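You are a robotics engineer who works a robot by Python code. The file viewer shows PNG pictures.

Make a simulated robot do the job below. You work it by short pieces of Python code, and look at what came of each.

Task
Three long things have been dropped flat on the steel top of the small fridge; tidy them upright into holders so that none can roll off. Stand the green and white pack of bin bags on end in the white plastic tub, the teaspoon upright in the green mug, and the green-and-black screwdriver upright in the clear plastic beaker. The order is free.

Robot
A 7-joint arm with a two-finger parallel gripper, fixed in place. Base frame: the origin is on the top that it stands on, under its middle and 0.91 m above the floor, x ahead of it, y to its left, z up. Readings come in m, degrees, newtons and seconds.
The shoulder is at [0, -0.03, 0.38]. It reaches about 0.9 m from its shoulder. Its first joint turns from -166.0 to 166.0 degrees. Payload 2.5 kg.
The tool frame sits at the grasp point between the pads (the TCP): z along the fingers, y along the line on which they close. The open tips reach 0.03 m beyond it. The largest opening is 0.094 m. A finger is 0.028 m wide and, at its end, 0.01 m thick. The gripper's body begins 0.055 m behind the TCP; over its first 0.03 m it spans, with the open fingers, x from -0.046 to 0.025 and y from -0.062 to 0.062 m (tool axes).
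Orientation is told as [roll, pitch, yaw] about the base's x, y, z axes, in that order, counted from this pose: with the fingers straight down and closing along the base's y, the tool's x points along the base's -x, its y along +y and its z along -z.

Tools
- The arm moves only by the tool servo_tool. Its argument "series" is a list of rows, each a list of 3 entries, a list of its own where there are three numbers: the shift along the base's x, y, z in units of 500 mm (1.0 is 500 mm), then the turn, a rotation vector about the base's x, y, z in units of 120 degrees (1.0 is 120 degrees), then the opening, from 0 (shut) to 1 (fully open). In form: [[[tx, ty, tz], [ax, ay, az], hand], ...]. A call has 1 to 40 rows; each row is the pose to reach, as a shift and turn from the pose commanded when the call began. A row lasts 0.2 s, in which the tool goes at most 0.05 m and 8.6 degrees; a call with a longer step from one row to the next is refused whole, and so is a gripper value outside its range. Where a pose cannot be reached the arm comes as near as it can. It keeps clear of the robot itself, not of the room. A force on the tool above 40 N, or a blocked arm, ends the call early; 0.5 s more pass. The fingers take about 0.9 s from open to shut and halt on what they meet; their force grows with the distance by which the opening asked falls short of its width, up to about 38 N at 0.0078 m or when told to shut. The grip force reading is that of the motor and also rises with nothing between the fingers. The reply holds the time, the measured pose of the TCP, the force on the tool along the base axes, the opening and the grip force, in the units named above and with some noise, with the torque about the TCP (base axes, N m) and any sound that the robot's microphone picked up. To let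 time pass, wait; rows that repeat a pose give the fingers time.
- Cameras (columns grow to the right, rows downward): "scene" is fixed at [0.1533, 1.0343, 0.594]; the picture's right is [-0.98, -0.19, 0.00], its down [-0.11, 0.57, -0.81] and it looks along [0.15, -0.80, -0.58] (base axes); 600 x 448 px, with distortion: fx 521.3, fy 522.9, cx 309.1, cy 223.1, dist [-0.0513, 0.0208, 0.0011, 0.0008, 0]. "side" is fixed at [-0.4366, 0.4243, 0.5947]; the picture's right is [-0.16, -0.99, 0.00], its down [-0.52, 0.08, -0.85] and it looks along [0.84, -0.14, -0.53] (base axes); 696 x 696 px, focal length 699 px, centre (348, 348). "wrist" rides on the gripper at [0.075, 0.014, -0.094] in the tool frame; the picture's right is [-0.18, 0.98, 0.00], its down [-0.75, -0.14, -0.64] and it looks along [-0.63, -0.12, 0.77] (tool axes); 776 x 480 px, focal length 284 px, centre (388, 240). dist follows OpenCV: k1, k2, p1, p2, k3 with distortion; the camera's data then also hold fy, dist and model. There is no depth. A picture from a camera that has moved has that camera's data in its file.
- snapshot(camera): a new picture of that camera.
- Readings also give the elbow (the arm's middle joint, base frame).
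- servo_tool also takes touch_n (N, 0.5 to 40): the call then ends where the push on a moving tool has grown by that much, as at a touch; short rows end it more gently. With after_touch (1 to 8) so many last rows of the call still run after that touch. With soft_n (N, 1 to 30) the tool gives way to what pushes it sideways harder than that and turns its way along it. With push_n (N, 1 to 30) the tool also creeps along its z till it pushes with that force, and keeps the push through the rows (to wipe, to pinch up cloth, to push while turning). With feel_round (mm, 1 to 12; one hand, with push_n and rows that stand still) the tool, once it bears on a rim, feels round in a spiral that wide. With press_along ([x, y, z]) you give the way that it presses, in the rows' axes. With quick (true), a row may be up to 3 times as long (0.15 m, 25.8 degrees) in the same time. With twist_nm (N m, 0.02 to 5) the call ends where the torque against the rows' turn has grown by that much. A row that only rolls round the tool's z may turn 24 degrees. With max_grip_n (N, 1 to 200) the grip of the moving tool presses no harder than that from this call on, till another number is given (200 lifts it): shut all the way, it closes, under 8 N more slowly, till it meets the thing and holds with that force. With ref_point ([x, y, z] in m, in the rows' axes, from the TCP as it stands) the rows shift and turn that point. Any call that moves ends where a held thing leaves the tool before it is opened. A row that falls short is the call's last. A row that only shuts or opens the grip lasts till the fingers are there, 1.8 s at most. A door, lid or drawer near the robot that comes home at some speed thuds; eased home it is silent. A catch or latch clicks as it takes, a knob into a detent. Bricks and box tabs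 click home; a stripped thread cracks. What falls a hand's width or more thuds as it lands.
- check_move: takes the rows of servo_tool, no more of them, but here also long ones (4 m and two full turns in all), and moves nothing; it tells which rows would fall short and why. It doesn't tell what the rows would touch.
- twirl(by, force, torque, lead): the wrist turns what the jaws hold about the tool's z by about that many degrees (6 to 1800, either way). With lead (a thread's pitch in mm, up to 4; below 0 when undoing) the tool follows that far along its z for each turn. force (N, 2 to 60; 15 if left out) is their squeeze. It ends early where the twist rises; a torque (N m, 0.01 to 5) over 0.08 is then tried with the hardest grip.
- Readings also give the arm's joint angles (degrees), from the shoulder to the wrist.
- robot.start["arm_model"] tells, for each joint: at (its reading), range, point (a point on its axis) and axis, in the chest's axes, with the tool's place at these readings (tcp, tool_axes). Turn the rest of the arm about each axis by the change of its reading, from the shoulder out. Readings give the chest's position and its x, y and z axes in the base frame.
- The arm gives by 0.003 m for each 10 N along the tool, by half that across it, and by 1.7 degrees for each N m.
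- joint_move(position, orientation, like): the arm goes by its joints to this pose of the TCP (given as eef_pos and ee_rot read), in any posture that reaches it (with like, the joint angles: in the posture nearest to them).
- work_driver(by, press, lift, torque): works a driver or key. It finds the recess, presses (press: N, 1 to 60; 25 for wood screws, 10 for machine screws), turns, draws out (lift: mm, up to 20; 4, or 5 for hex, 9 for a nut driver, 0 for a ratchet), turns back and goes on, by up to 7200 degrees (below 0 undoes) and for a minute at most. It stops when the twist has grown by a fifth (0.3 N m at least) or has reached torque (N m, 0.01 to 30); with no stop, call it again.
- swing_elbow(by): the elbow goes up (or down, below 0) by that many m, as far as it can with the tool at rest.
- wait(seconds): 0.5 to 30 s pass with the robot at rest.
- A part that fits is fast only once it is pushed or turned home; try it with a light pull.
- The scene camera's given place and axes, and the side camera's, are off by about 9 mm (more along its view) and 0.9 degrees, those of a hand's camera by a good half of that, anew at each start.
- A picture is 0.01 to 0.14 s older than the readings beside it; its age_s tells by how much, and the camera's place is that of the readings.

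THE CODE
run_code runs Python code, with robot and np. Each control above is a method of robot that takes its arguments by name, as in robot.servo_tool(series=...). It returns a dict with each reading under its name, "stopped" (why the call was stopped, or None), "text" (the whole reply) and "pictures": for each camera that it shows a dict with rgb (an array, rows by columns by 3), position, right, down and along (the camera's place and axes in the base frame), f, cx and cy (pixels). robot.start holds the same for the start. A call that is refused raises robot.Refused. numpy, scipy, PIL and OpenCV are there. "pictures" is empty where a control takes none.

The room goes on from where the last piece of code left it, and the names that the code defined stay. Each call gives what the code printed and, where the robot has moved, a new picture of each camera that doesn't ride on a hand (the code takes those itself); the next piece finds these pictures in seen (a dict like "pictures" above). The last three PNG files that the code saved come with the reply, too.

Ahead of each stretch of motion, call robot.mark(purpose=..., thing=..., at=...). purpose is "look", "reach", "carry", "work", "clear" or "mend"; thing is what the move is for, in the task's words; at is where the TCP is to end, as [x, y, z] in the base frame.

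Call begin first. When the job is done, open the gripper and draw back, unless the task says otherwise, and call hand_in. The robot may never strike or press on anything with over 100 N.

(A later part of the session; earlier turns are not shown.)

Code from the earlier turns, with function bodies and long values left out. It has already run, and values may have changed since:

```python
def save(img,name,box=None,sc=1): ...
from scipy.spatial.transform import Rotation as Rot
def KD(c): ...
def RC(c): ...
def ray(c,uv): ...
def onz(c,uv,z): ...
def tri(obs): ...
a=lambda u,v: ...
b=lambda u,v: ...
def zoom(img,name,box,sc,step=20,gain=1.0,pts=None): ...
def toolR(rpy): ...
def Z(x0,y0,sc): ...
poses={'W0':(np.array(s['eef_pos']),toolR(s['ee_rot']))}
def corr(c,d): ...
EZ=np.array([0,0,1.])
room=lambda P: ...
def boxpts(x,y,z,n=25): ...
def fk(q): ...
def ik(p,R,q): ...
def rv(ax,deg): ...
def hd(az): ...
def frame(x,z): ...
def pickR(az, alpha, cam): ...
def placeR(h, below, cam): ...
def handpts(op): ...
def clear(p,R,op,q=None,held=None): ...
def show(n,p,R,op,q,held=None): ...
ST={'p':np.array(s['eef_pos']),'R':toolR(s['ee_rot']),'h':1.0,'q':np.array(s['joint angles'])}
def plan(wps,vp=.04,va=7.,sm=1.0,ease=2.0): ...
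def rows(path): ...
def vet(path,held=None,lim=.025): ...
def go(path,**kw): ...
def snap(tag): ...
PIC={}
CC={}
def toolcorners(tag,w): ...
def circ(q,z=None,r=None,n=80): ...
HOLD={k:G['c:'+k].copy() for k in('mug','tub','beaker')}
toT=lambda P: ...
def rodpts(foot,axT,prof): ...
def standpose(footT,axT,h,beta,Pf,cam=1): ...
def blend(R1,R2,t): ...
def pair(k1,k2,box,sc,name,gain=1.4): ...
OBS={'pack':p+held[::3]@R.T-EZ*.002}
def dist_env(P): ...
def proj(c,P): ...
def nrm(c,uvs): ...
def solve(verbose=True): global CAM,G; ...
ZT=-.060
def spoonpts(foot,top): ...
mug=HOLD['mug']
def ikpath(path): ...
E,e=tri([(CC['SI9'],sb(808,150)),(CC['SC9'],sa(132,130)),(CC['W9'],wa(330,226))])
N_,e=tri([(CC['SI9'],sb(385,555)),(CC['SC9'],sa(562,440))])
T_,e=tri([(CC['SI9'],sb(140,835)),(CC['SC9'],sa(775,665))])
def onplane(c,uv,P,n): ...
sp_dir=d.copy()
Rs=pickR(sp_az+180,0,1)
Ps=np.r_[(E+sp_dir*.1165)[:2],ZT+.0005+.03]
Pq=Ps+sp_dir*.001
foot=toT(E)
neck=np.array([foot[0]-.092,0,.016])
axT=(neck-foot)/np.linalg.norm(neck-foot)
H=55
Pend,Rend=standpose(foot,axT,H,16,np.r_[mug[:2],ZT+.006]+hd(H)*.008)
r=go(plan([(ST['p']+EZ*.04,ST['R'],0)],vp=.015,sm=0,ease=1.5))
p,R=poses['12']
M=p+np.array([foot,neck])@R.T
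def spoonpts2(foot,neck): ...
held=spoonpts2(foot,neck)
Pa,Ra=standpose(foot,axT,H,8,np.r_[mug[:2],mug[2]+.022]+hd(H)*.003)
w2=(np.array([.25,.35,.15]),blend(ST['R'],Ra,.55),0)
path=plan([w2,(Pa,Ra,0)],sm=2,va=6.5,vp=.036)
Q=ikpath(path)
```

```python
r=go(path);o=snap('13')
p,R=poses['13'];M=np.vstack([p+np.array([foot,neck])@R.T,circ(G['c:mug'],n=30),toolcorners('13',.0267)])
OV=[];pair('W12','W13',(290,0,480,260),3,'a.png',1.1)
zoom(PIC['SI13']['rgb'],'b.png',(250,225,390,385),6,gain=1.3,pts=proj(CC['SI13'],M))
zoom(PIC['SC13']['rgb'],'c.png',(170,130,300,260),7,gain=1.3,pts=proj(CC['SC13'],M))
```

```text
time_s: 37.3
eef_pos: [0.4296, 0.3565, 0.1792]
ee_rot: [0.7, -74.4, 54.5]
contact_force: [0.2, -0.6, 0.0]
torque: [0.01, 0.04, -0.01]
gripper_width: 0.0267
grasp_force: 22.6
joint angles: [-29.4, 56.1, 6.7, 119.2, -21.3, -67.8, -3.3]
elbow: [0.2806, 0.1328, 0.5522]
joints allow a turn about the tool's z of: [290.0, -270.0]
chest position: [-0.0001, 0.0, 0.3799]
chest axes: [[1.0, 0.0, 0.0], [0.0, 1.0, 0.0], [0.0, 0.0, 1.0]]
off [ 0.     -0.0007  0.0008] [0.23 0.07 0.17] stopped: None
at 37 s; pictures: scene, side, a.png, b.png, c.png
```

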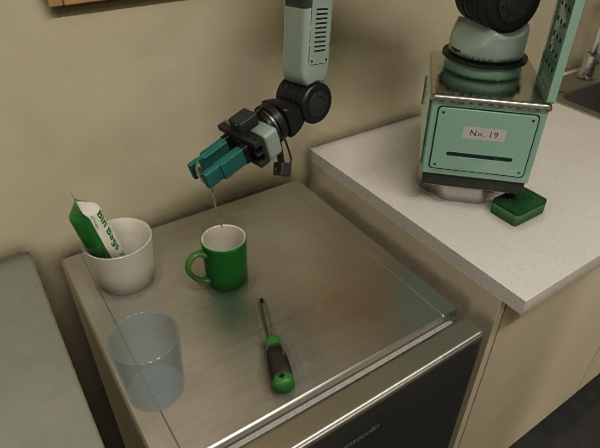

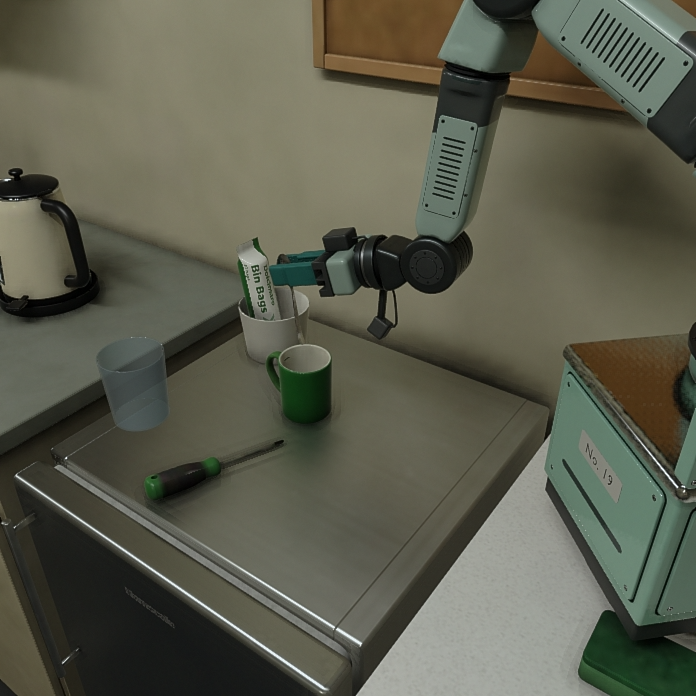

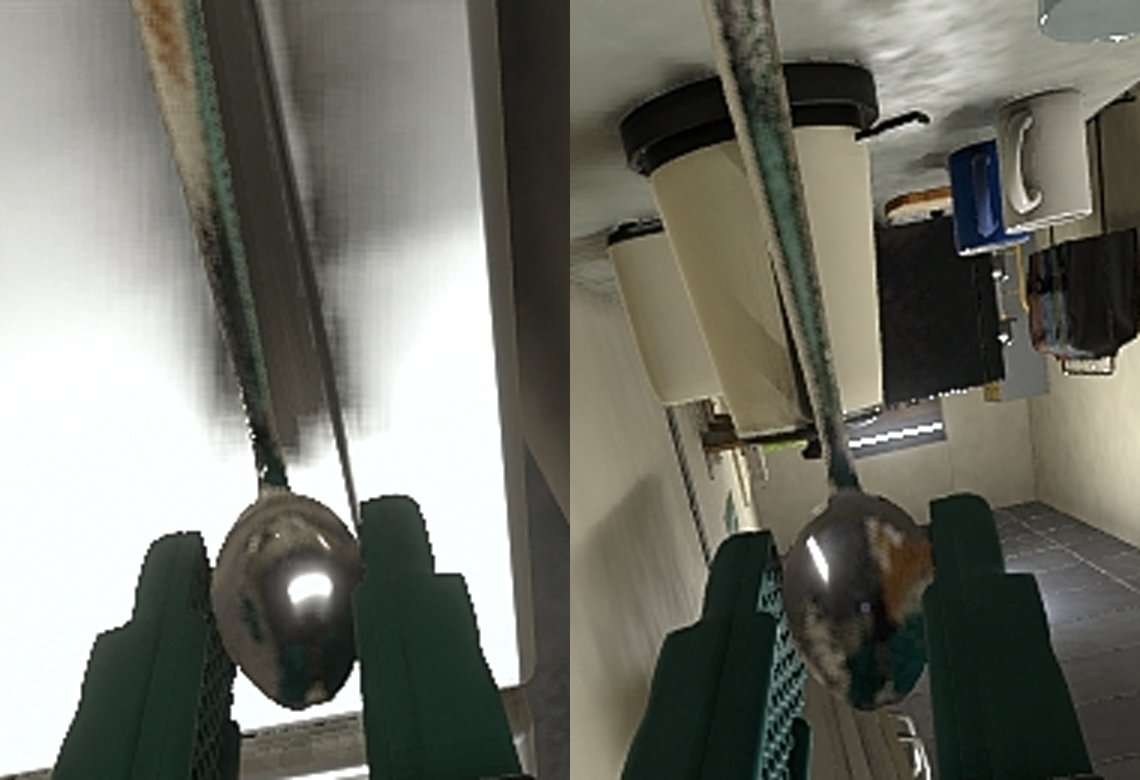

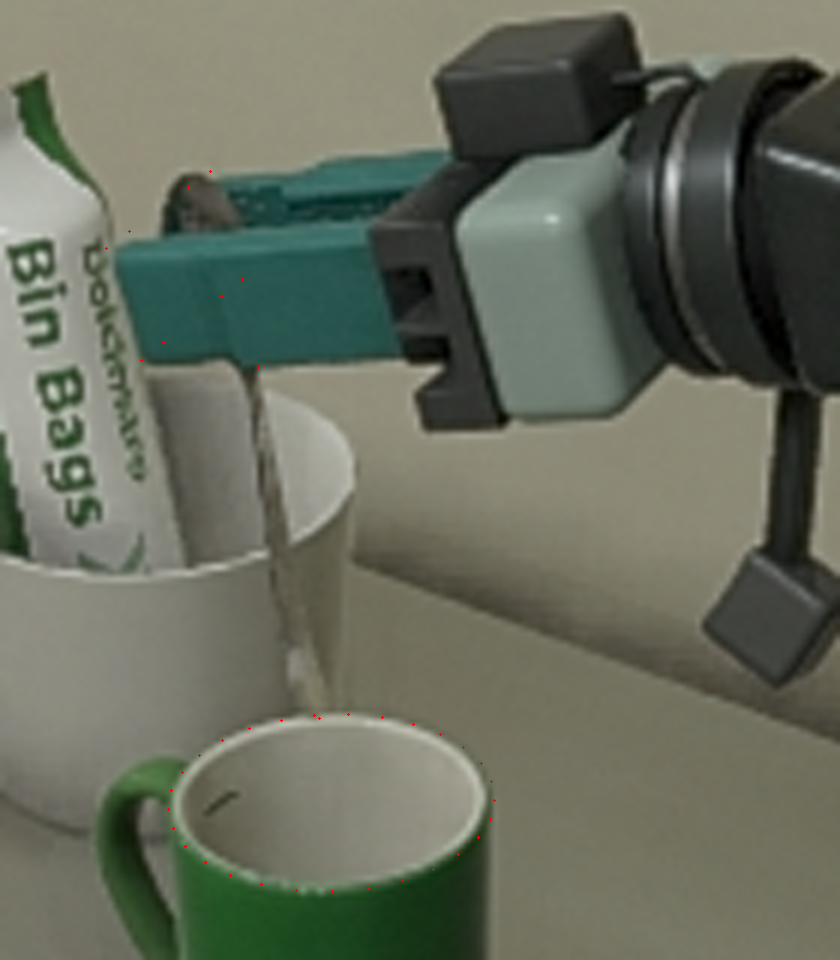

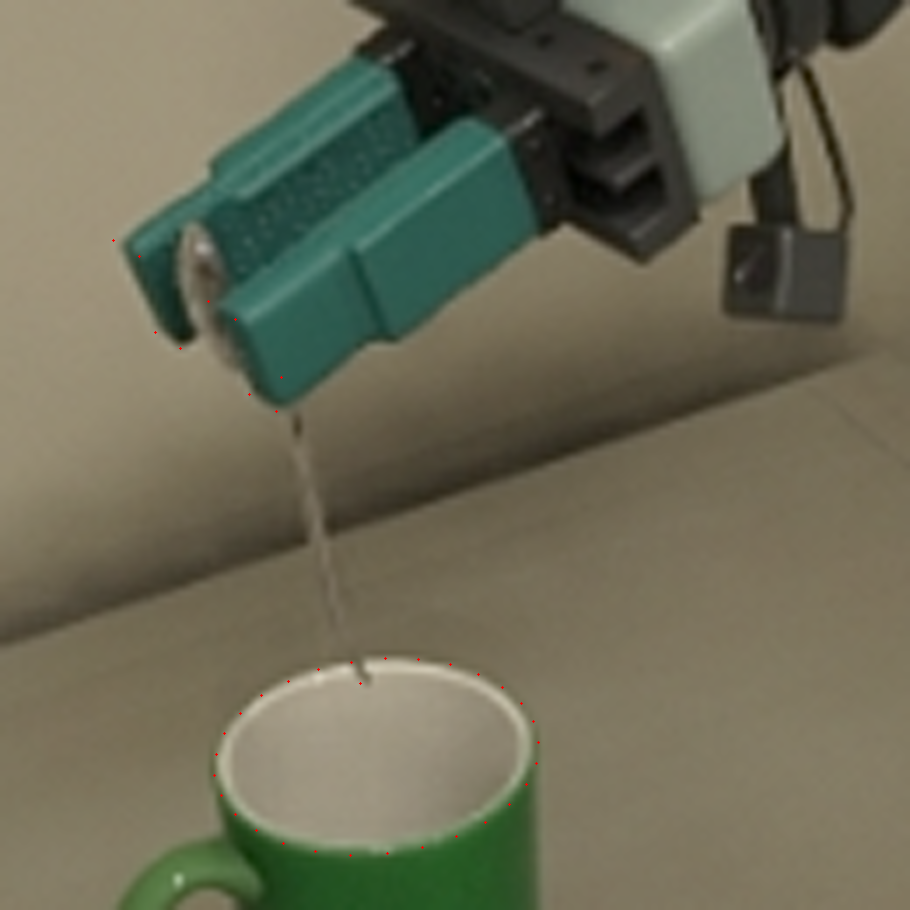

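```python
foot2=foot+np.array([0,0,-.001])
Pb,Rb=standpose(foot2,axT,H,15,np.r_[mug[:2],ZT+.015]+hd(H)*.008)
path=plan([(Pb,Rb,0)],vp=.02,sm=0);vet(path,held)
print({k:round(float(v),4) for k,v in clear(Pb-EZ*.012,Rb,.28,None,held).items() if v<.025})
r=go(path)
if not r['stopped']:
    r=go([(ST['p']-EZ*d_,Rb,0) for d_ in np.arange(.0015,.0121,.0015)],touch_n=1.0)
o=snap('14');p,R=poses['14'];print('foot',p+R@foot2)
M=np.vstack([p+np.array([neck])@R.T,circ(G['c:mug'],n=30)])
OV=[];pair('W13','W14',(290,0,480,260),3,'a.png',1.1)
zoom(PIC['SI14']['rgb'],'b.png',(250,290,390,430),6,gain=1.3,pts=proj(CC['SI14'],M))
zoom(PIC['SC14']['rgb'],'c.png',(170,170,300,300),7,gain=1.3,pts=proj(CC['SC14'],M))
```

```text
8 rows; near: {'held-mug': (0.006, 7), 'finger-mug': (0.019, 7), 'held-top': (0.014, 7)} q end [-37.  69.  -0. 107. -19. -63.   1.]
every row is in reach
{'finger-mug': 0.0084, 'held-top': 0.0022, 'held-mug': 0.0002}
time_s: 39.4
eef_pos: [0.4433, 0.3732, 0.0746]
ee_rot: [0.3, -67.2, 54.8]
contact_force: [-0.1, 0.1, -0.4]
torque: [-0.03, 0.03, -0.03]
gripper_width: 0.0267
grasp_force: 22.2
joint angles: [-32.0, 69.5, 5.3, 106.5, -19.9, -61.8, -3.5]
elbow: [0.2984, 0.1646, 0.4736]
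joints allow a turn about the tool's z of: [280.0, -240.0]
chest position: [-0.0001, 0.0, 0.3799]
chest axes: [[1.0, 0.0, 0.0], [0.0, 1.0, 0.0], [0.0, 0.0, 1.0]]
off [ 0.0018 -0.001  -0.0006] [0.02 0.13 0.08] stopped: None
time_s: 41.5
eef_pos: [0.4422, 0.373, 0.0664]
ee_rot: [0.3, -67.2, 54.7]
contact_force: [0.0, -0.1, -0.6]
torque: [0.02, -0.03, 0.0]
gripper_width: 0.0267
grasp_force: 21.9
joint angles: [-32.0, 70.7, 5.3, 105.5, -19.9, -61.9, -3.6]
elbow: [0.2988, 0.1631, 0.4697]
joints allow a turn about the tool's z of: [280.0, -240.0]
chest position: [-0.0001, 0.0, 0.3799]
chest axes: [[1.0, 0.0, 0.0], [0.0, 1.0, 0.0], [0.0, 0.0, 1.0]]
stopped in row 8: the force on the tool changed by as much as was asked; the commanded pose now lies on the row's line, as far along as the tool got
off [ 0.0007 -0.0012  0.0032] [ 0.02  0.13 -0.02] stopped: stopped in row 8: the force on the tool changed by as much as was asked; the commanded pose now lies on the row's line, as far along as the tool got
foot [ 0.4301  0.3562 -0.0537]
at 41 s; pictures: scene, side, a.png, b.png, c.png
```

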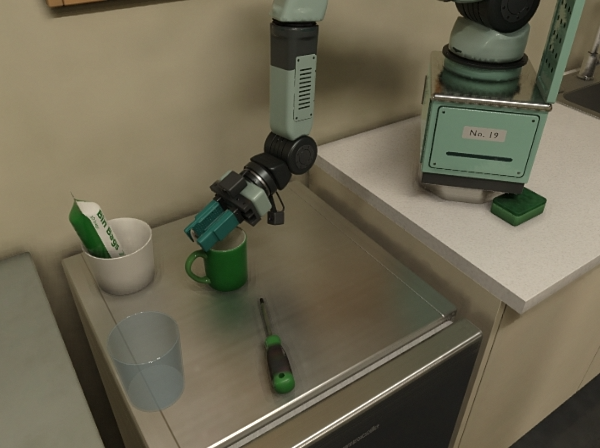

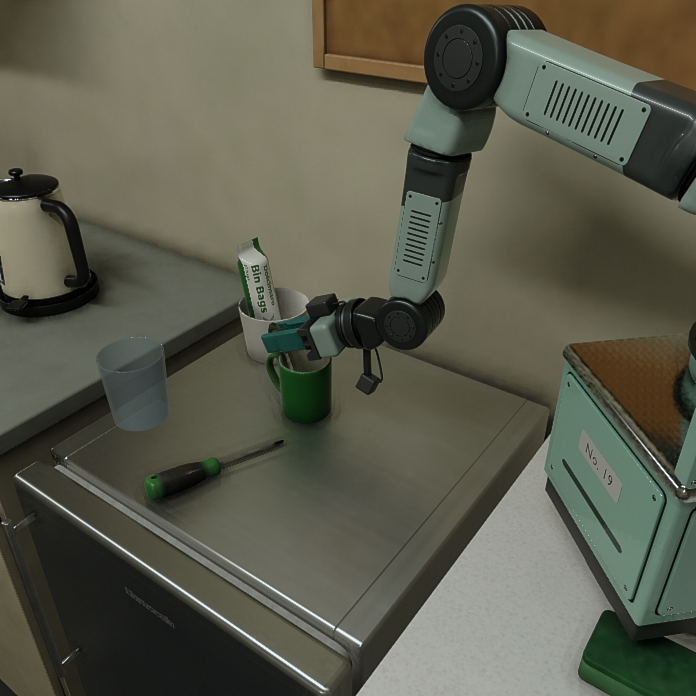

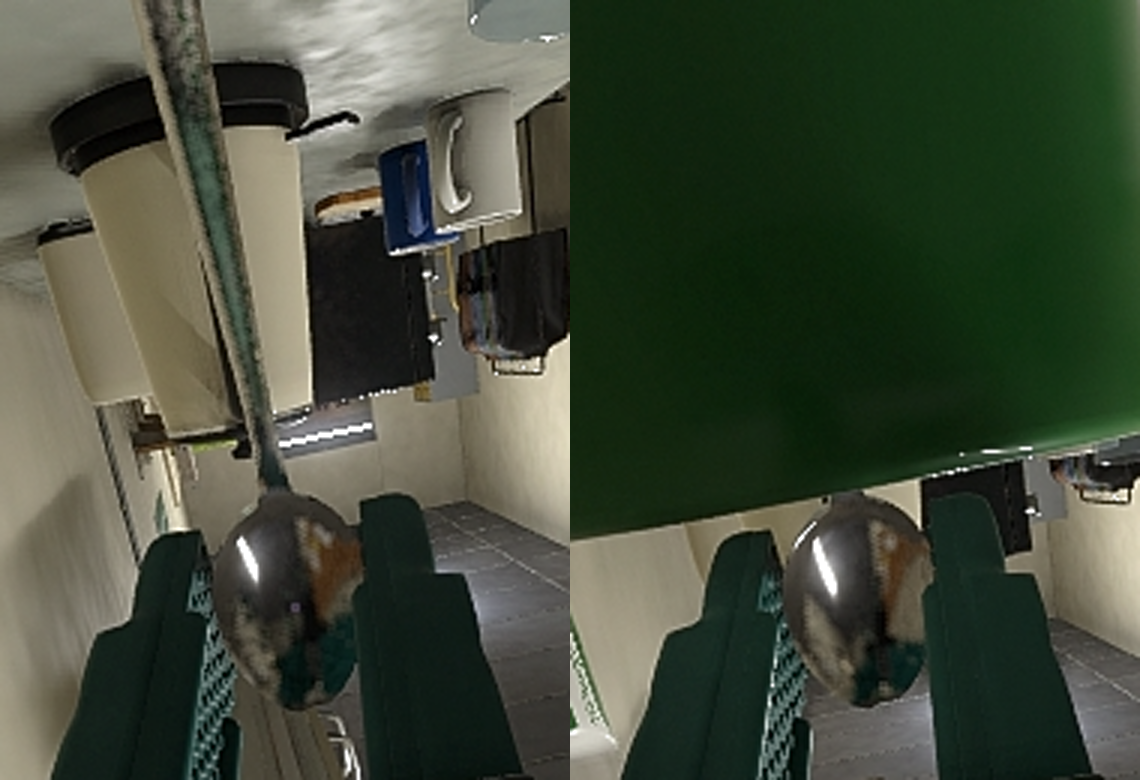

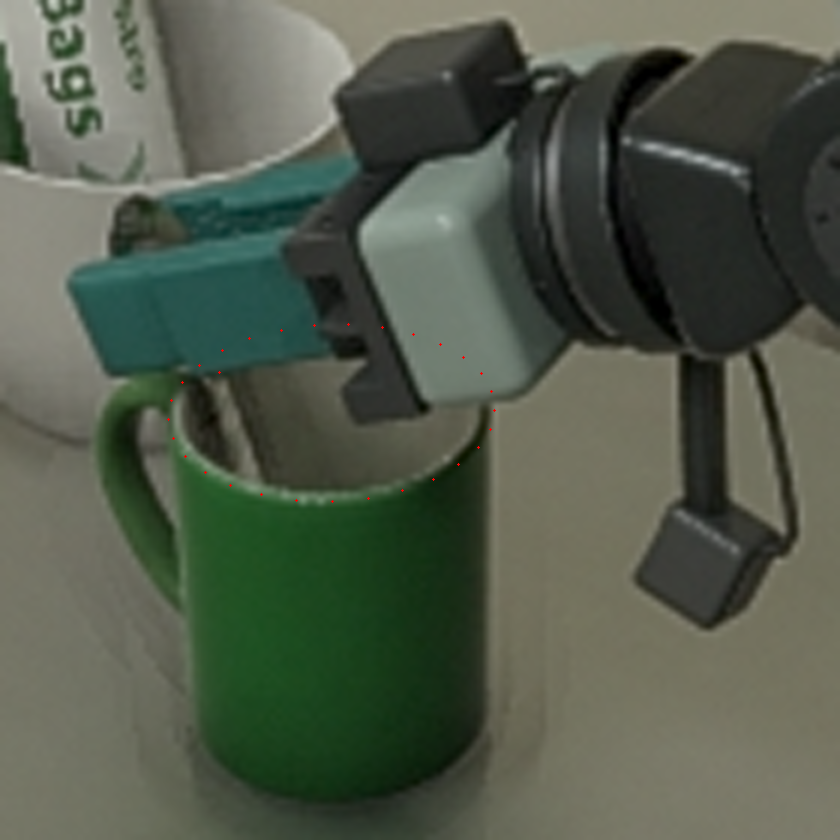

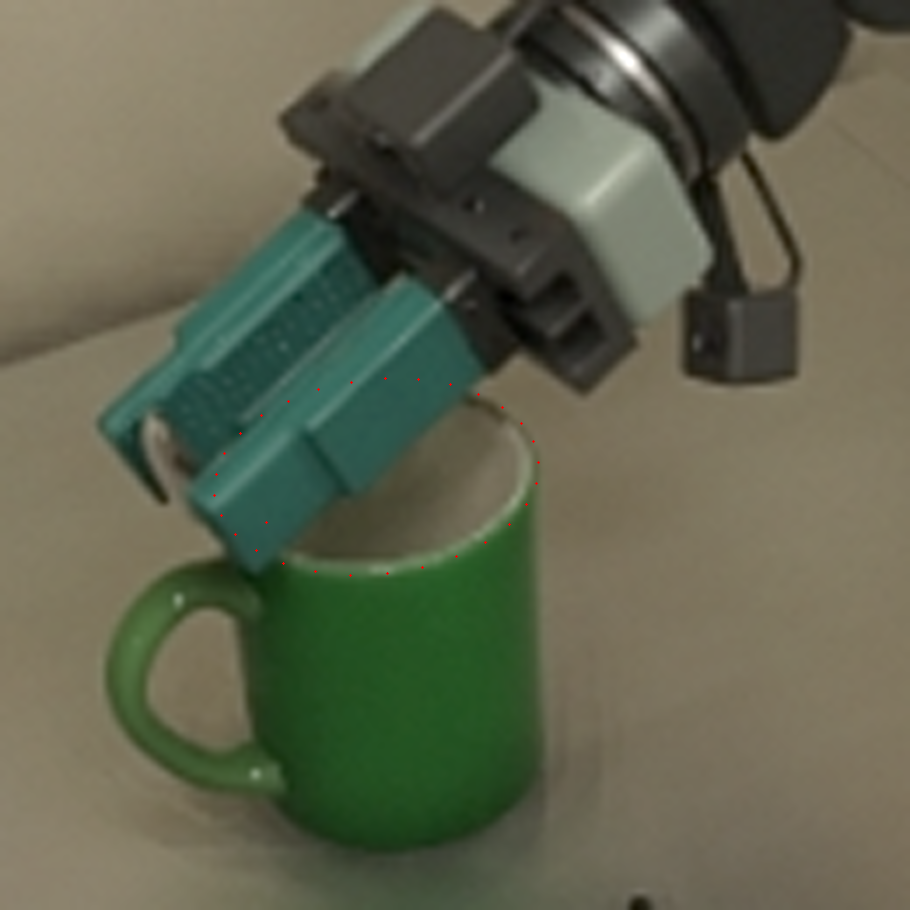

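```python
back=ST['p']-ST['R'][:,2]*.035+EZ*.02
robot.mark(purpose='clear',thing='teaspoon',at=list(map(float,back)))
p,R=poses['14'];OBS['spoon']=p+held@R.T
p0,R0_=ST['p'].copy(),ST['R'].copy();ST['h']=.58
path=[(p0,R0_,.58)]+plan([(back,R0_,.58)],vp=.025,ease=1.5)
r=go(path);o=snap('15')
zoom(PIC['SI15']['rgb'],'b.png',(130,300,370,520),5,gain=1.3)
zoom(PIC['SC15']['rgb'],'c.png',(170,190,320,410),5,gain=1.3)
```

```text
time_s: 43.3
eef_pos: [0.4234, 0.3462, 0.1004]
ee_rot: [0.3, -67.1, 54.7]
contact_force: [0.4, 0.2, 0.2]
torque: [0.03, 0.0, 0.01]
gripper_width: 0.0547
grasp_force: 0.0
joint angles: [-30.4, 64.7, 5.0, 115.2, -20.6, -65.3, -4.4]
elbow: [0.297, 0.1462, 0.5026]
joints allow a turn about the tool's z of: [280.0, -260.0]
chest position: [-0.0001, 0.0, 0.3799]
chest axes: [[1.0, 0.0, 0.0], [0.0, 1.0, 0.0], [0.0, 0.0, 1.0]]
off [-0.0003 -0.0004  0.0004] [-0.08  0.06  0.  ] stopped: None
at 43 s; pictures: scene, side, b.png, c.png
```

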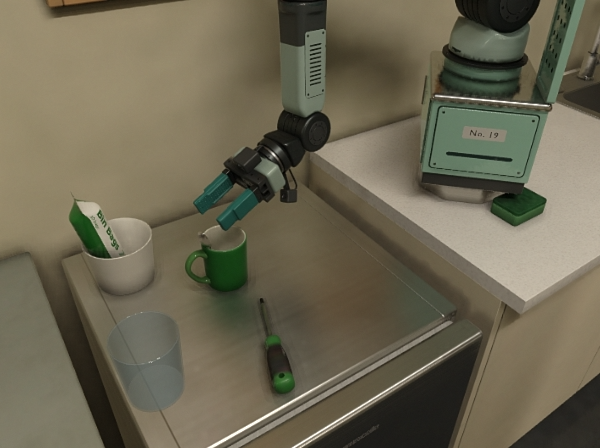

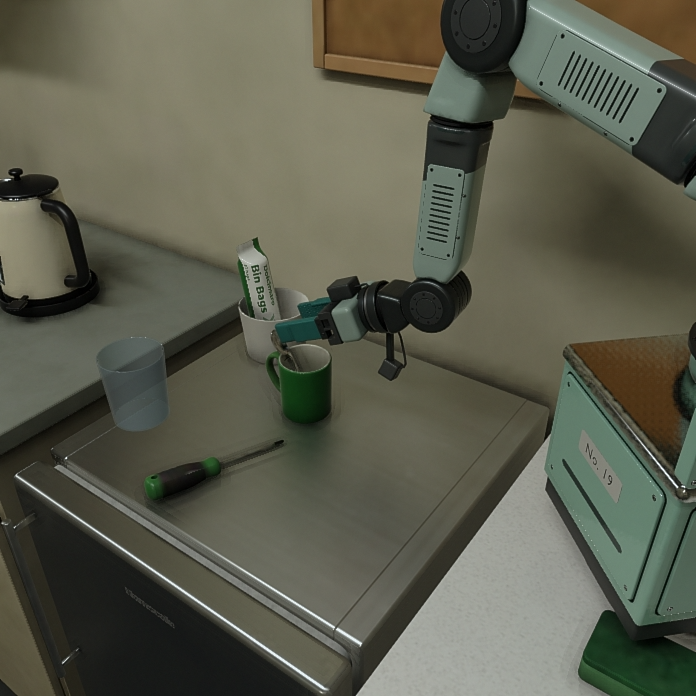

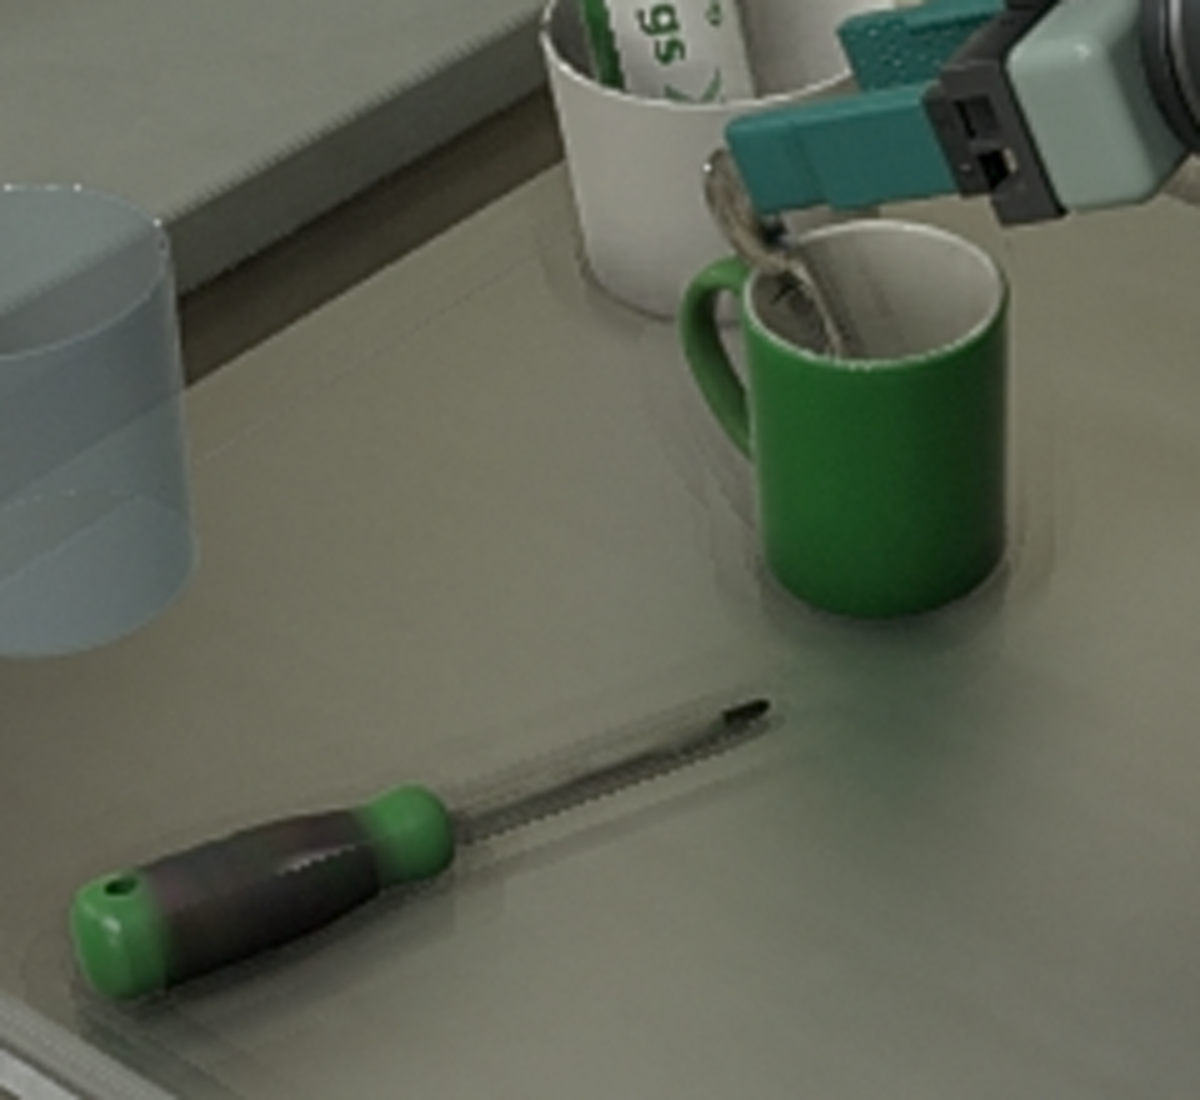

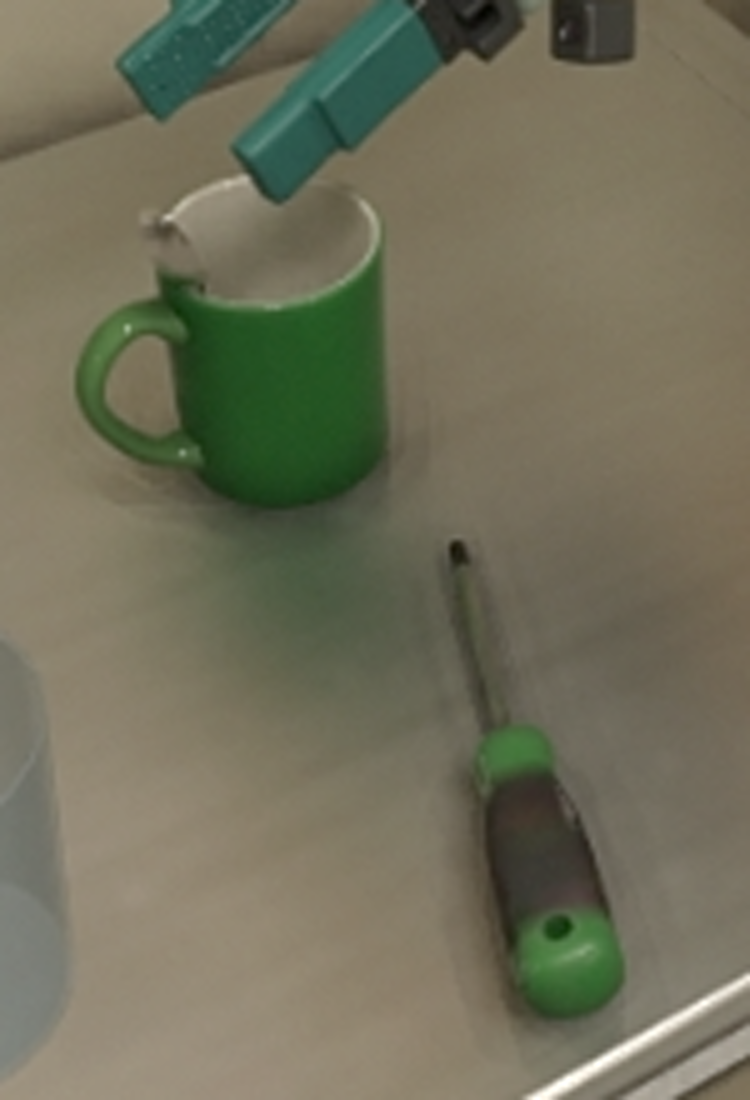

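```python
sb=Z(130,300,5);sa=Z(170,190,5)
def plane(c,uvs):
    D=np.array([ray(c,uv)[1] for uv in uvs]);n=np.linalg.svd(D)[2][-1];return n,n@c['position']
n1,c1_=plane(CC['SI15'],[sb(768,706),sb(728,718),sb(460,827),sb(415,832),sb(246,886),sb(140,932)])
n2,c2_=plane(CC['SC15'],[sa(457,542),sa(494,715),sa(514,760),sa(533,825),sa(555,912),sa(571,977)])
sd=np.cross(n1,n2);sd/=np.linalg.norm(sd);sd*=np.sign(sd[1])
P0=np.linalg.solve(np.array([n1,n2,sd]),[c1_,c2_,sd@G['p:sd tip']])
def near(c,uv):
    o,dd=ray(c,uv);t=np.linalg.lstsq(np.c_[sd,-dd],o-P0,rcond=None)[0];return round(t[0],4),round(np.linalg.norm(P0+sd*t[0]-o-dd*t[1]),4)
print(P0,sd,np.degrees(np.arctan2(sd[1],sd[0])),np.degrees(np.arcsin(sd[2])),G['p:sd tip'])
for uv in[(769,705),(455,835),(410,786),(435,873),(352,809),(380,885),(300,815),(330,912),(230,830),(260,945),(140,868),(160,990),(100,880),(125,1001),(72,920),(90,975)]: print('SI',uv,near(CC['SI15'],sb(*uv)))
for uv in[(457,541),(477,765),(552,755),(485,830),(580,820),(503,920),(607,905),(517,985),(624,970),(570,1018)]: print('SC',uv,near(CC['SC15'],sa(*uv)))
print(HOLD['beaker'])
```

```text
[ 0.3509  0.3929 -0.0563] [-0.4221  0.9042  0.0655] 115.02564343284753 3.757440143849474 [ 0.3505  0.3927 -0.0562]
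SI (769, 705) (np.float64(-0.0001), np.float64(0.0004))
SI (455, 835) (np.float64(0.1002), np.float64(0.0042))
SI (410, 786) (np.float64(0.1079), np.float64(0.0124))
SI (435, 873) (np.float64(0.1089), np.float64(0.0121))
SI (352, 809) (np.float64(0.1251), np.float64(0.0117))
SI (380, 885) (np.float64(0.1243), np.float64(0.0101))
SI (300, 815) (np.float64(0.139), np.float64(0.0148))
SI (330, 912) (np.float64(0.1395), np.float64(0.0123))
SI (230, 830) (np.float64(0.158), np.float64(0.0171))
SI (260, 945) (np.float64(0.1599), np.float64(0.0141))
SI (140, 868) (np.float64(0.1834), np.float64(0.0154))
SI (160, 990) (np.float64(0.1881), np.float64(0.0162))
SI (100, 880) (np.float64(0.194), np.float64(0.0159))
SI (125, 1001) (np.float64(0.1974), np.float64(0.0157))
SI (72, 920) (np.float64(0.2038), np.float64(0.0085))
SI (90, 975) (np.float64(0.2037), np.float64(0.0064))
SC (457, 541) (np.float64(-0.0009), np.float64(0.0009))
SC (477, 765) (np.float64(0.1056), np.float64(0.0113))
SC (552, 755) (np.float64(0.1106), np.float64(0.0122))
SC (485, 830) (np.float64(0.1331), np.float64(0.0138))
SC (580, 820) (np.float64(0.1403), np.float64(0.015))
SC (503, 920) (np.float64(0.1695), np.float64(0.0151))
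SC (607, 905) (np.float64(0.1754), np.float64(0.0156))
SC (517, 985) (np.float64(0.1942), np.float64(0.0157))
SC (624, 970) (np.float64(0.2002), np.float64(0.015))
SC (570, 1018) (np.float64(0.2107), np.float64(0.0034))
[0.4538 0.6006 0.0495 0.0472 0.041 ]
at 43 s; pictures: none, as the robot has not moved
```

```python
sd_az=np.degrees(np.arctan2(sd[1],sd[0]))
Rd=pickR(sd_az,0,1);gp=P0+sd*.066
Pd=np.r_[gp[:2],ZT+.0008+.03];pre=Pd+EZ*.035
prof=[(l,.003) for l in np.linspace(0,.1,21)]+[(.102,.008),(.106,.012),(.112,.0124),(.118,.0118),(.125,.011),(.132,.0125),(.14,.014),(.15,.015),(.16,.0157),(.17,.0155),(.18,.0155),(.19,.016),(.198,.015),(.203,.011),(.205,.006)]
SDP=rodpts(P0,sd,[]) if False else np.vstack([P0+sd*l+rr*(np.outer(np.cos(t),np.cross(sd,EZ))+np.outer(np.sin(t),np.cross(np.cross(sd,EZ),sd))) for l,rr in prof for t in [np.linspace(0,2*np.pi,16,endpoint=False)]])
OBS['sd']=SDP
path=plan([(np.array([.345,.40,.115]),blend(ST['R'],Rd,.45),.45),(pre+np.array([-.003,-.003,.04]),blend(ST['R'],Rd,.88),.32),(pre,Rd,.3)],sm=1.5,va=7.5);vet(path,lim=.04)
Q=ikpath(path);print(Q[::2].round(0),np.abs(np.diff(Q,axis=0)).max(0).round(0))
```

```text
20 rows; near: {'finger-mug': (0.036, 6), 'finger-spoon': (0.035, 0), 'finger-top': (0.036, 19), 'finger-sd': (0.027, 19)} q end [-51.  73.  10.  71. 164. -37. -49.]
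every row is in reach
[[-31.  64.   6. 116. -18. -65.  -4.]
 [-33.  62.  10. 118.  -4. -61.  -2.]
 [-37.  59.  14. 118.  13. -55.   1.]
 [-40.  57.  17. 116.  31. -48.   1.]
 [-44.  56.  19. 112.  50. -42.  -1.]
 [-46.  57.  19. 105.  71. -36.  -7.]
 [-45.  61.  22.  98.  91. -36. -16.]
 [-41.  66.  28.  89. 106. -39. -23.]
 [-38.  72.  33.  81. 117. -43. -26.]
 [-36.  79.  37.  72. 124. -47. -27.]] [ 2.  4.  3.  5. 10.  4.  5.]
at 43 s; pictures: scene, side
```

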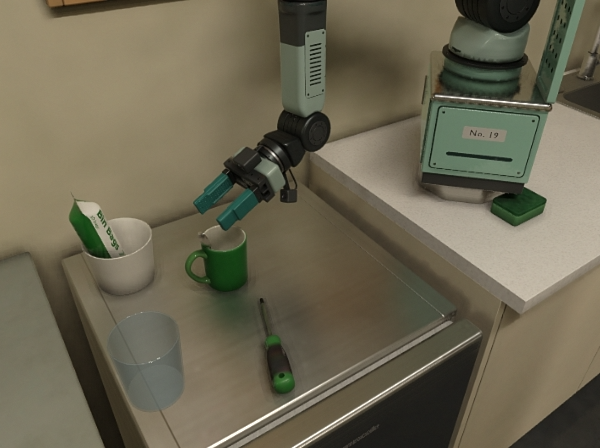

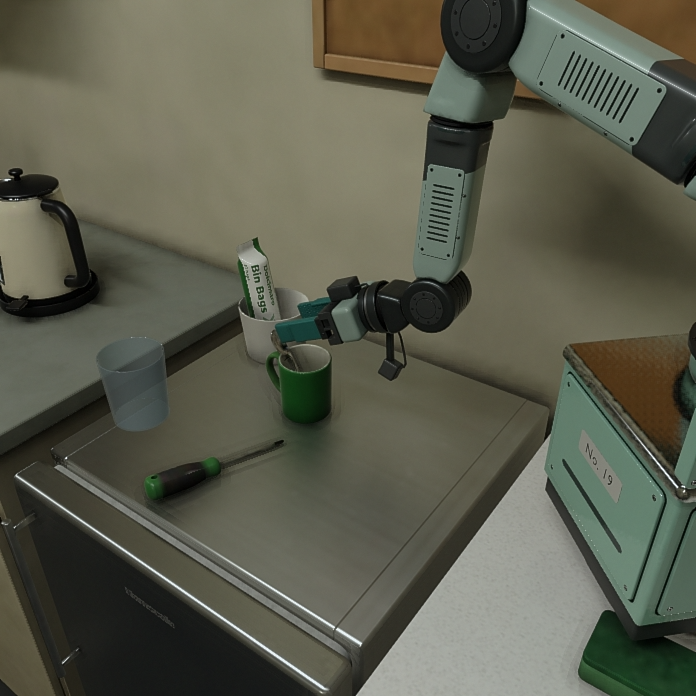

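```python
def jway(q0,q1,p0,R0_,p1,R1,ts,shape):
    """way points from a joint interpolation; the ends are corrected to the exact poses; shape(t,p) gives the place"""
    a0,A0=fk(q0)[:2];a1,A1=fk(q1)[:2];out=[]
    for t in ts:
        p,R=fk(q0+(q1-q0)*t)[:2];p=p+(p0-a0)*(1-t)+(p1-a1)*t
        R=Rot.from_rotvec(Rot.from_matrix(R0_@A0.T).as_rotvec()*(1-t)+Rot.from_matrix(R1@A1.T).as_rotvec()*t).as_matrix()@R
        out.append((shape(t,p),R,t))
    return out
qg,e=ik(pre,Rd,[-56,73,0,72,0,35,121]);print(qg,e)
p_s=ST['p'].copy()
def shp(t,p):
    u=t*t*(3-2*t)*.5+t*.5;u=min(1,u*1.04)
    return np.r_[p_s[:2]+(pre[:2]-p_s[:2])*u,p_s[2]+(pre[2]-p_s[2])*t**3+.035*np.sin(np.pi*t)]
W=jway(ST['q'],qg,ST['p'],ST['R'],pre,Rd,np.linspace(.1,1,10),shp)
W=[(p,R,.58-.28*t) for p,R,t in W];W[-1]=(pre,Rd,.3)
path=plan(W,sm=.8,va=7.8);vet(path,lim=.04)
Q=ikpath(path);print(Q[::2].round(0),np.abs(np.diff(Q,axis=0)).max(0).round(0));print(np.array([p for p,_,_ in path])[::2])
```

```text
[-56.2033  72.9117  -0.0117  71.2316   0.0053  35.8548 121.154 ] 9.795742983820558e-13
20 rows; near: {'finger-spoon': (0.035, 0), 'finger-sd': (0.027, 19), 'finger-top': (0.036, 19)} q end [-58.  73.  -4.  71.   6.  36. 117.]
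every row is in reach
[[-30.  64.   6. 115. -20. -64.  -3.]
 [-29.  59.  10. 116. -16. -52.   5.]
 [-29.  56.  14. 116.  -9. -40.  13.]
 [-31.  53.  16. 114.   1. -28.  19.]
 [-36.  52.  14. 110.  14. -18.  24.]
 [-45.  52.   6. 105.  29.  -7.  30.]
 [-58.  54.  -7.  99.  40.   6.  40.]
 [-68.  61. -19.  92.  45.  20.  57.]
 [-73.  69. -27.  82.  46.  32.  75.]
 [-74.  76. -31.  73.  47.  42.  91.]] [6. 4. 7. 5. 7. 7. 9.]
[[0.4227 0.3476 0.1015]
 [0.4153 0.3554 0.1119]
 [0.4045 0.3668 0.1212]
 [0.3917 0.3803 0.126 ]
 [0.3779 0.3948 0.1249]
 [0.3637 0.4097 0.1167]
 [0.35   0.4242 0.1008]
 [0.3375 0.4373 0.0768]
 [0.3277 0.4477 0.0449]
 [0.3234 0.4522 0.0109]]
at 43 s; pictures: scene, side
```

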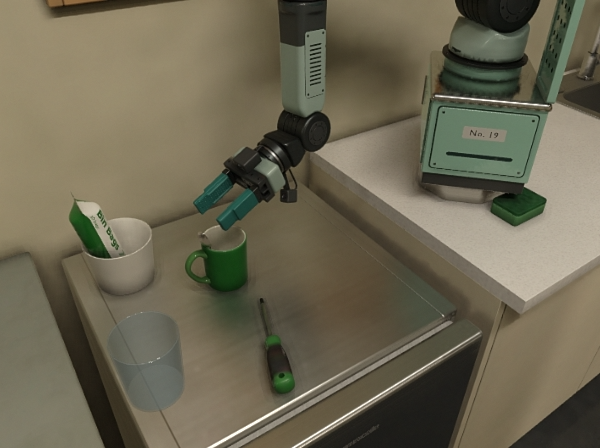

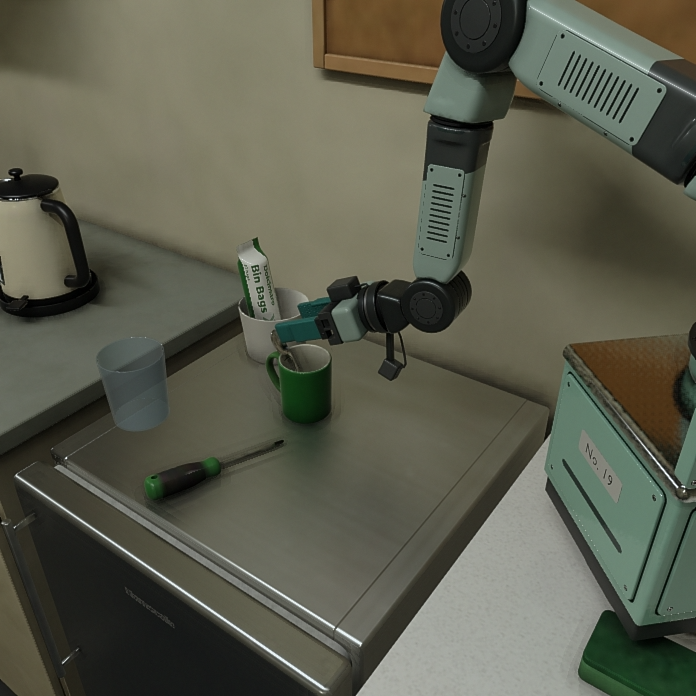

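```python
robot.mark(purpose='reach',thing='screwdriver',at=list(map(float,Pd)))
r=go(path);o=snap('16')
M=np.vstack([toolcorners('16',r['gripper_width']),[P0+sd*l for l in np.arange(0,.101,.01)]])
zoom(PIC['W16']['rgb'],'a.png',(260,0,540,300),3,gain=1.2,pts=proj(CC['W16'],M))
zoom(PIC['SI16']['rgb'],'b.png',(130,330,340,510),5,gain=1.3,pts=proj(CC['SI16'],M))
```

```text
time_s: 47.7
eef_pos: [0.3242, 0.4508, 0.0059]
ee_rot: [0.1, -0.1, -65.0]
contact_force: [0.7, 0.0, -1.0]
torque: [-0.03, 0.0, -0.01]
gripper_width: 0.0287
grasp_force: 0.1
joint angles: [-73.7, 77.8, -31.7, 71.3, 47.5, 43.9, 93.1]
elbow: [0.1164, 0.313, 0.4265]
joints allow a turn about the tool's z of: [90.0, -330.0]
chest position: [-0.0001, 0.0, 0.3799]
chest axes: [[1.0, 0.0, 0.0], [0.0, 1.0, 0.0], [0.0, 0.0, 1.0]]
off [ 0.0012 -0.0018  0.0001] [-0.05 -0.13 -0.03] stopped: None
at 48 s; pictures: scene, side, a.png, b.png
```

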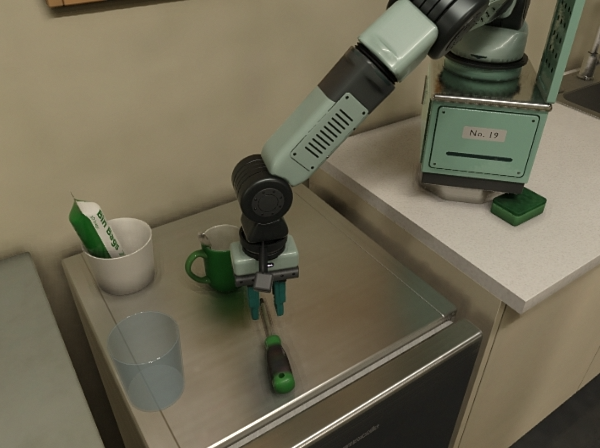

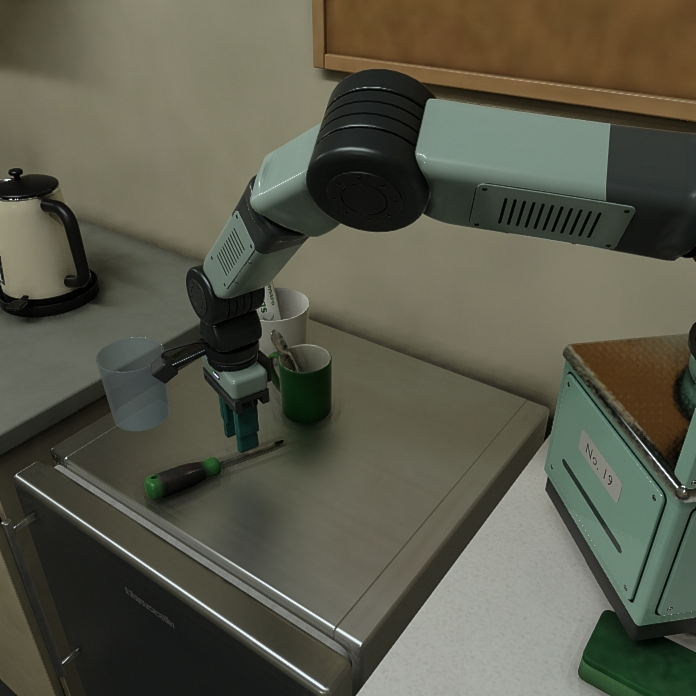

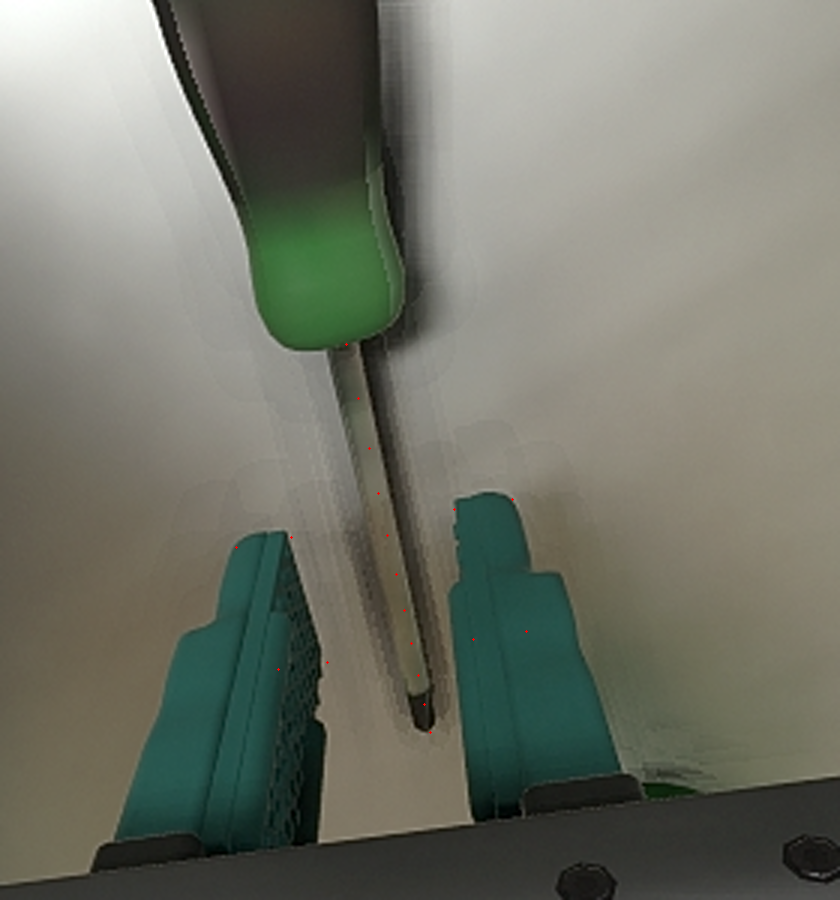

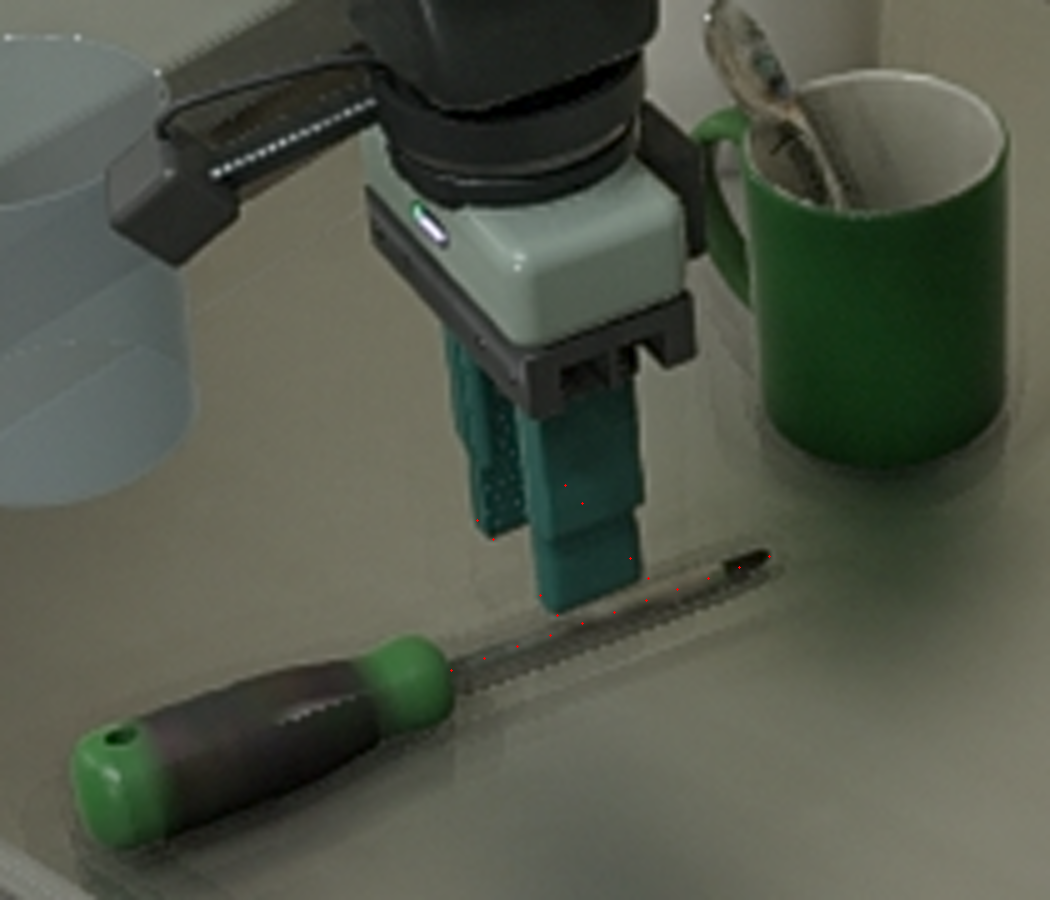

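```python
Pq=Pd+sd*np.array([1,1,0])*.002
r=go(plan([(Pq+EZ*.004,Rd,.3)],vp=.013,sm=0,ease=1))
r=go([(ST['p']-EZ*d_,Rd,.3) for d_ in np.arange(.002,.0101,.002)],touch_n=2)
r=go([(ST['p'],ST['R'],0.0)],max_grip_n=200);o=snap('17')
M=np.vstack([toolcorners('17',r['gripper_width']),[P0+sd*l for l in np.arange(0,.101,.01)]]);print(M[:8,2])
zoom(PIC['W17']['rgb'],'a.png',(260,0,540,300),3,gain=1.2,pts=proj(CC['W17'],M))
zoom(PIC['SI17']['rgb'],'b.png',(130,330,340,510),5,gain=1.3,pts=proj(CC['SI17'],M))
```

```text
time_s: 48.8
eef_pos: [0.3224, 0.4543, -0.0247]
ee_rot: [0.2, -0.1, -64.9]
contact_force: [0.4, -0.5, 0.7]
torque: [0.02, -0.03, 0.01]
gripper_width: 0.0287
grasp_force: 0.0
joint angles: [-72.9, 81.8, -30.8, 67.6, 47.8, 42.9, 94.0]
elbow: [0.1266, 0.3121, 0.3989]
joints allow a turn about the tool's z of: [80.0, -320.0]
chest position: [-0.0001, 0.0, 0.3799]
chest axes: [[1.0, 0.0, 0.0], [0.0, 1.0, 0.0], [0.0, 0.0, 1.0]]
off [ 0.0002 -0.0001  0.0005] [-0.01 -0.22  0.07] stopped: None
time_s: 50.3
eef_pos: [0.3222, 0.4538, -0.0308]
ee_rot: [0.2, -0.1, -64.9]
contact_force: [0.3, -0.6, 1.5]
torque: [0.0, -0.02, 0.0]
gripper_width: 0.0287
grasp_force: 0.1
joint angles: [-72.6, 82.4, -30.5, 67.1, 47.8, 42.6, 94.0]
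elbow: [0.1284, 0.3127, 0.3989]
joints allow a turn about the tool's z of: [80.0, -320.0]
chest position: [-0.0001, 0.0, 0.3799]
chest axes: [[1.0, 0.0, 0.0], [0.0, 1.0, 0.0], [0.0, 0.0, 1.0]]
stopped in row 5: the force on the tool changed by as much as was asked; the commanded pose now lies on the row's line, as far along as the tool got
off [ 0.     -0.0006  0.0044] [-0.01 -0.22  0.07] stopped: stopped in row 5: the force on the tool changed by as much as was asked; the commanded pose now lies on the row's line, as far along as the tool got
time_s: 51.1
eef_pos: [0.322, 0.4538, -0.0308]
ee_rot: [0.1, -0.1, -64.9]
contact_force: [-0.3, -0.2, -0.1]
mean force: [-0.21, -0.12, 0.58]
torque: [0.04, 0.02, 0.03]
gripper_width: 0.0049
grasp_force: 37.8
joint angles: [-72.7, 82.4, -30.5, 67.1, 47.8, 42.6, 94.0]
elbow: [0.1284, 0.3127, 0.3989]
joints allow a turn about the tool's z of: [80.0, -320.0]
chest position: [-0.0001, 0.0, 0.3799]
chest axes: [[1.0, 0.0, 0.0], [0.0, 1.0, 0.0], [0.0, 0.0, 1.0]]
off [-0.0002  0.      0.    ] [-0.04  0.09 -0.  ] stopped: None
[-0.0608 -0.0608 -0.0608 -0.0608 -0.0608 -0.0608 -0.0608 -0.0608]
at 51 s; pictures: scene, side, a.png, b.png
```

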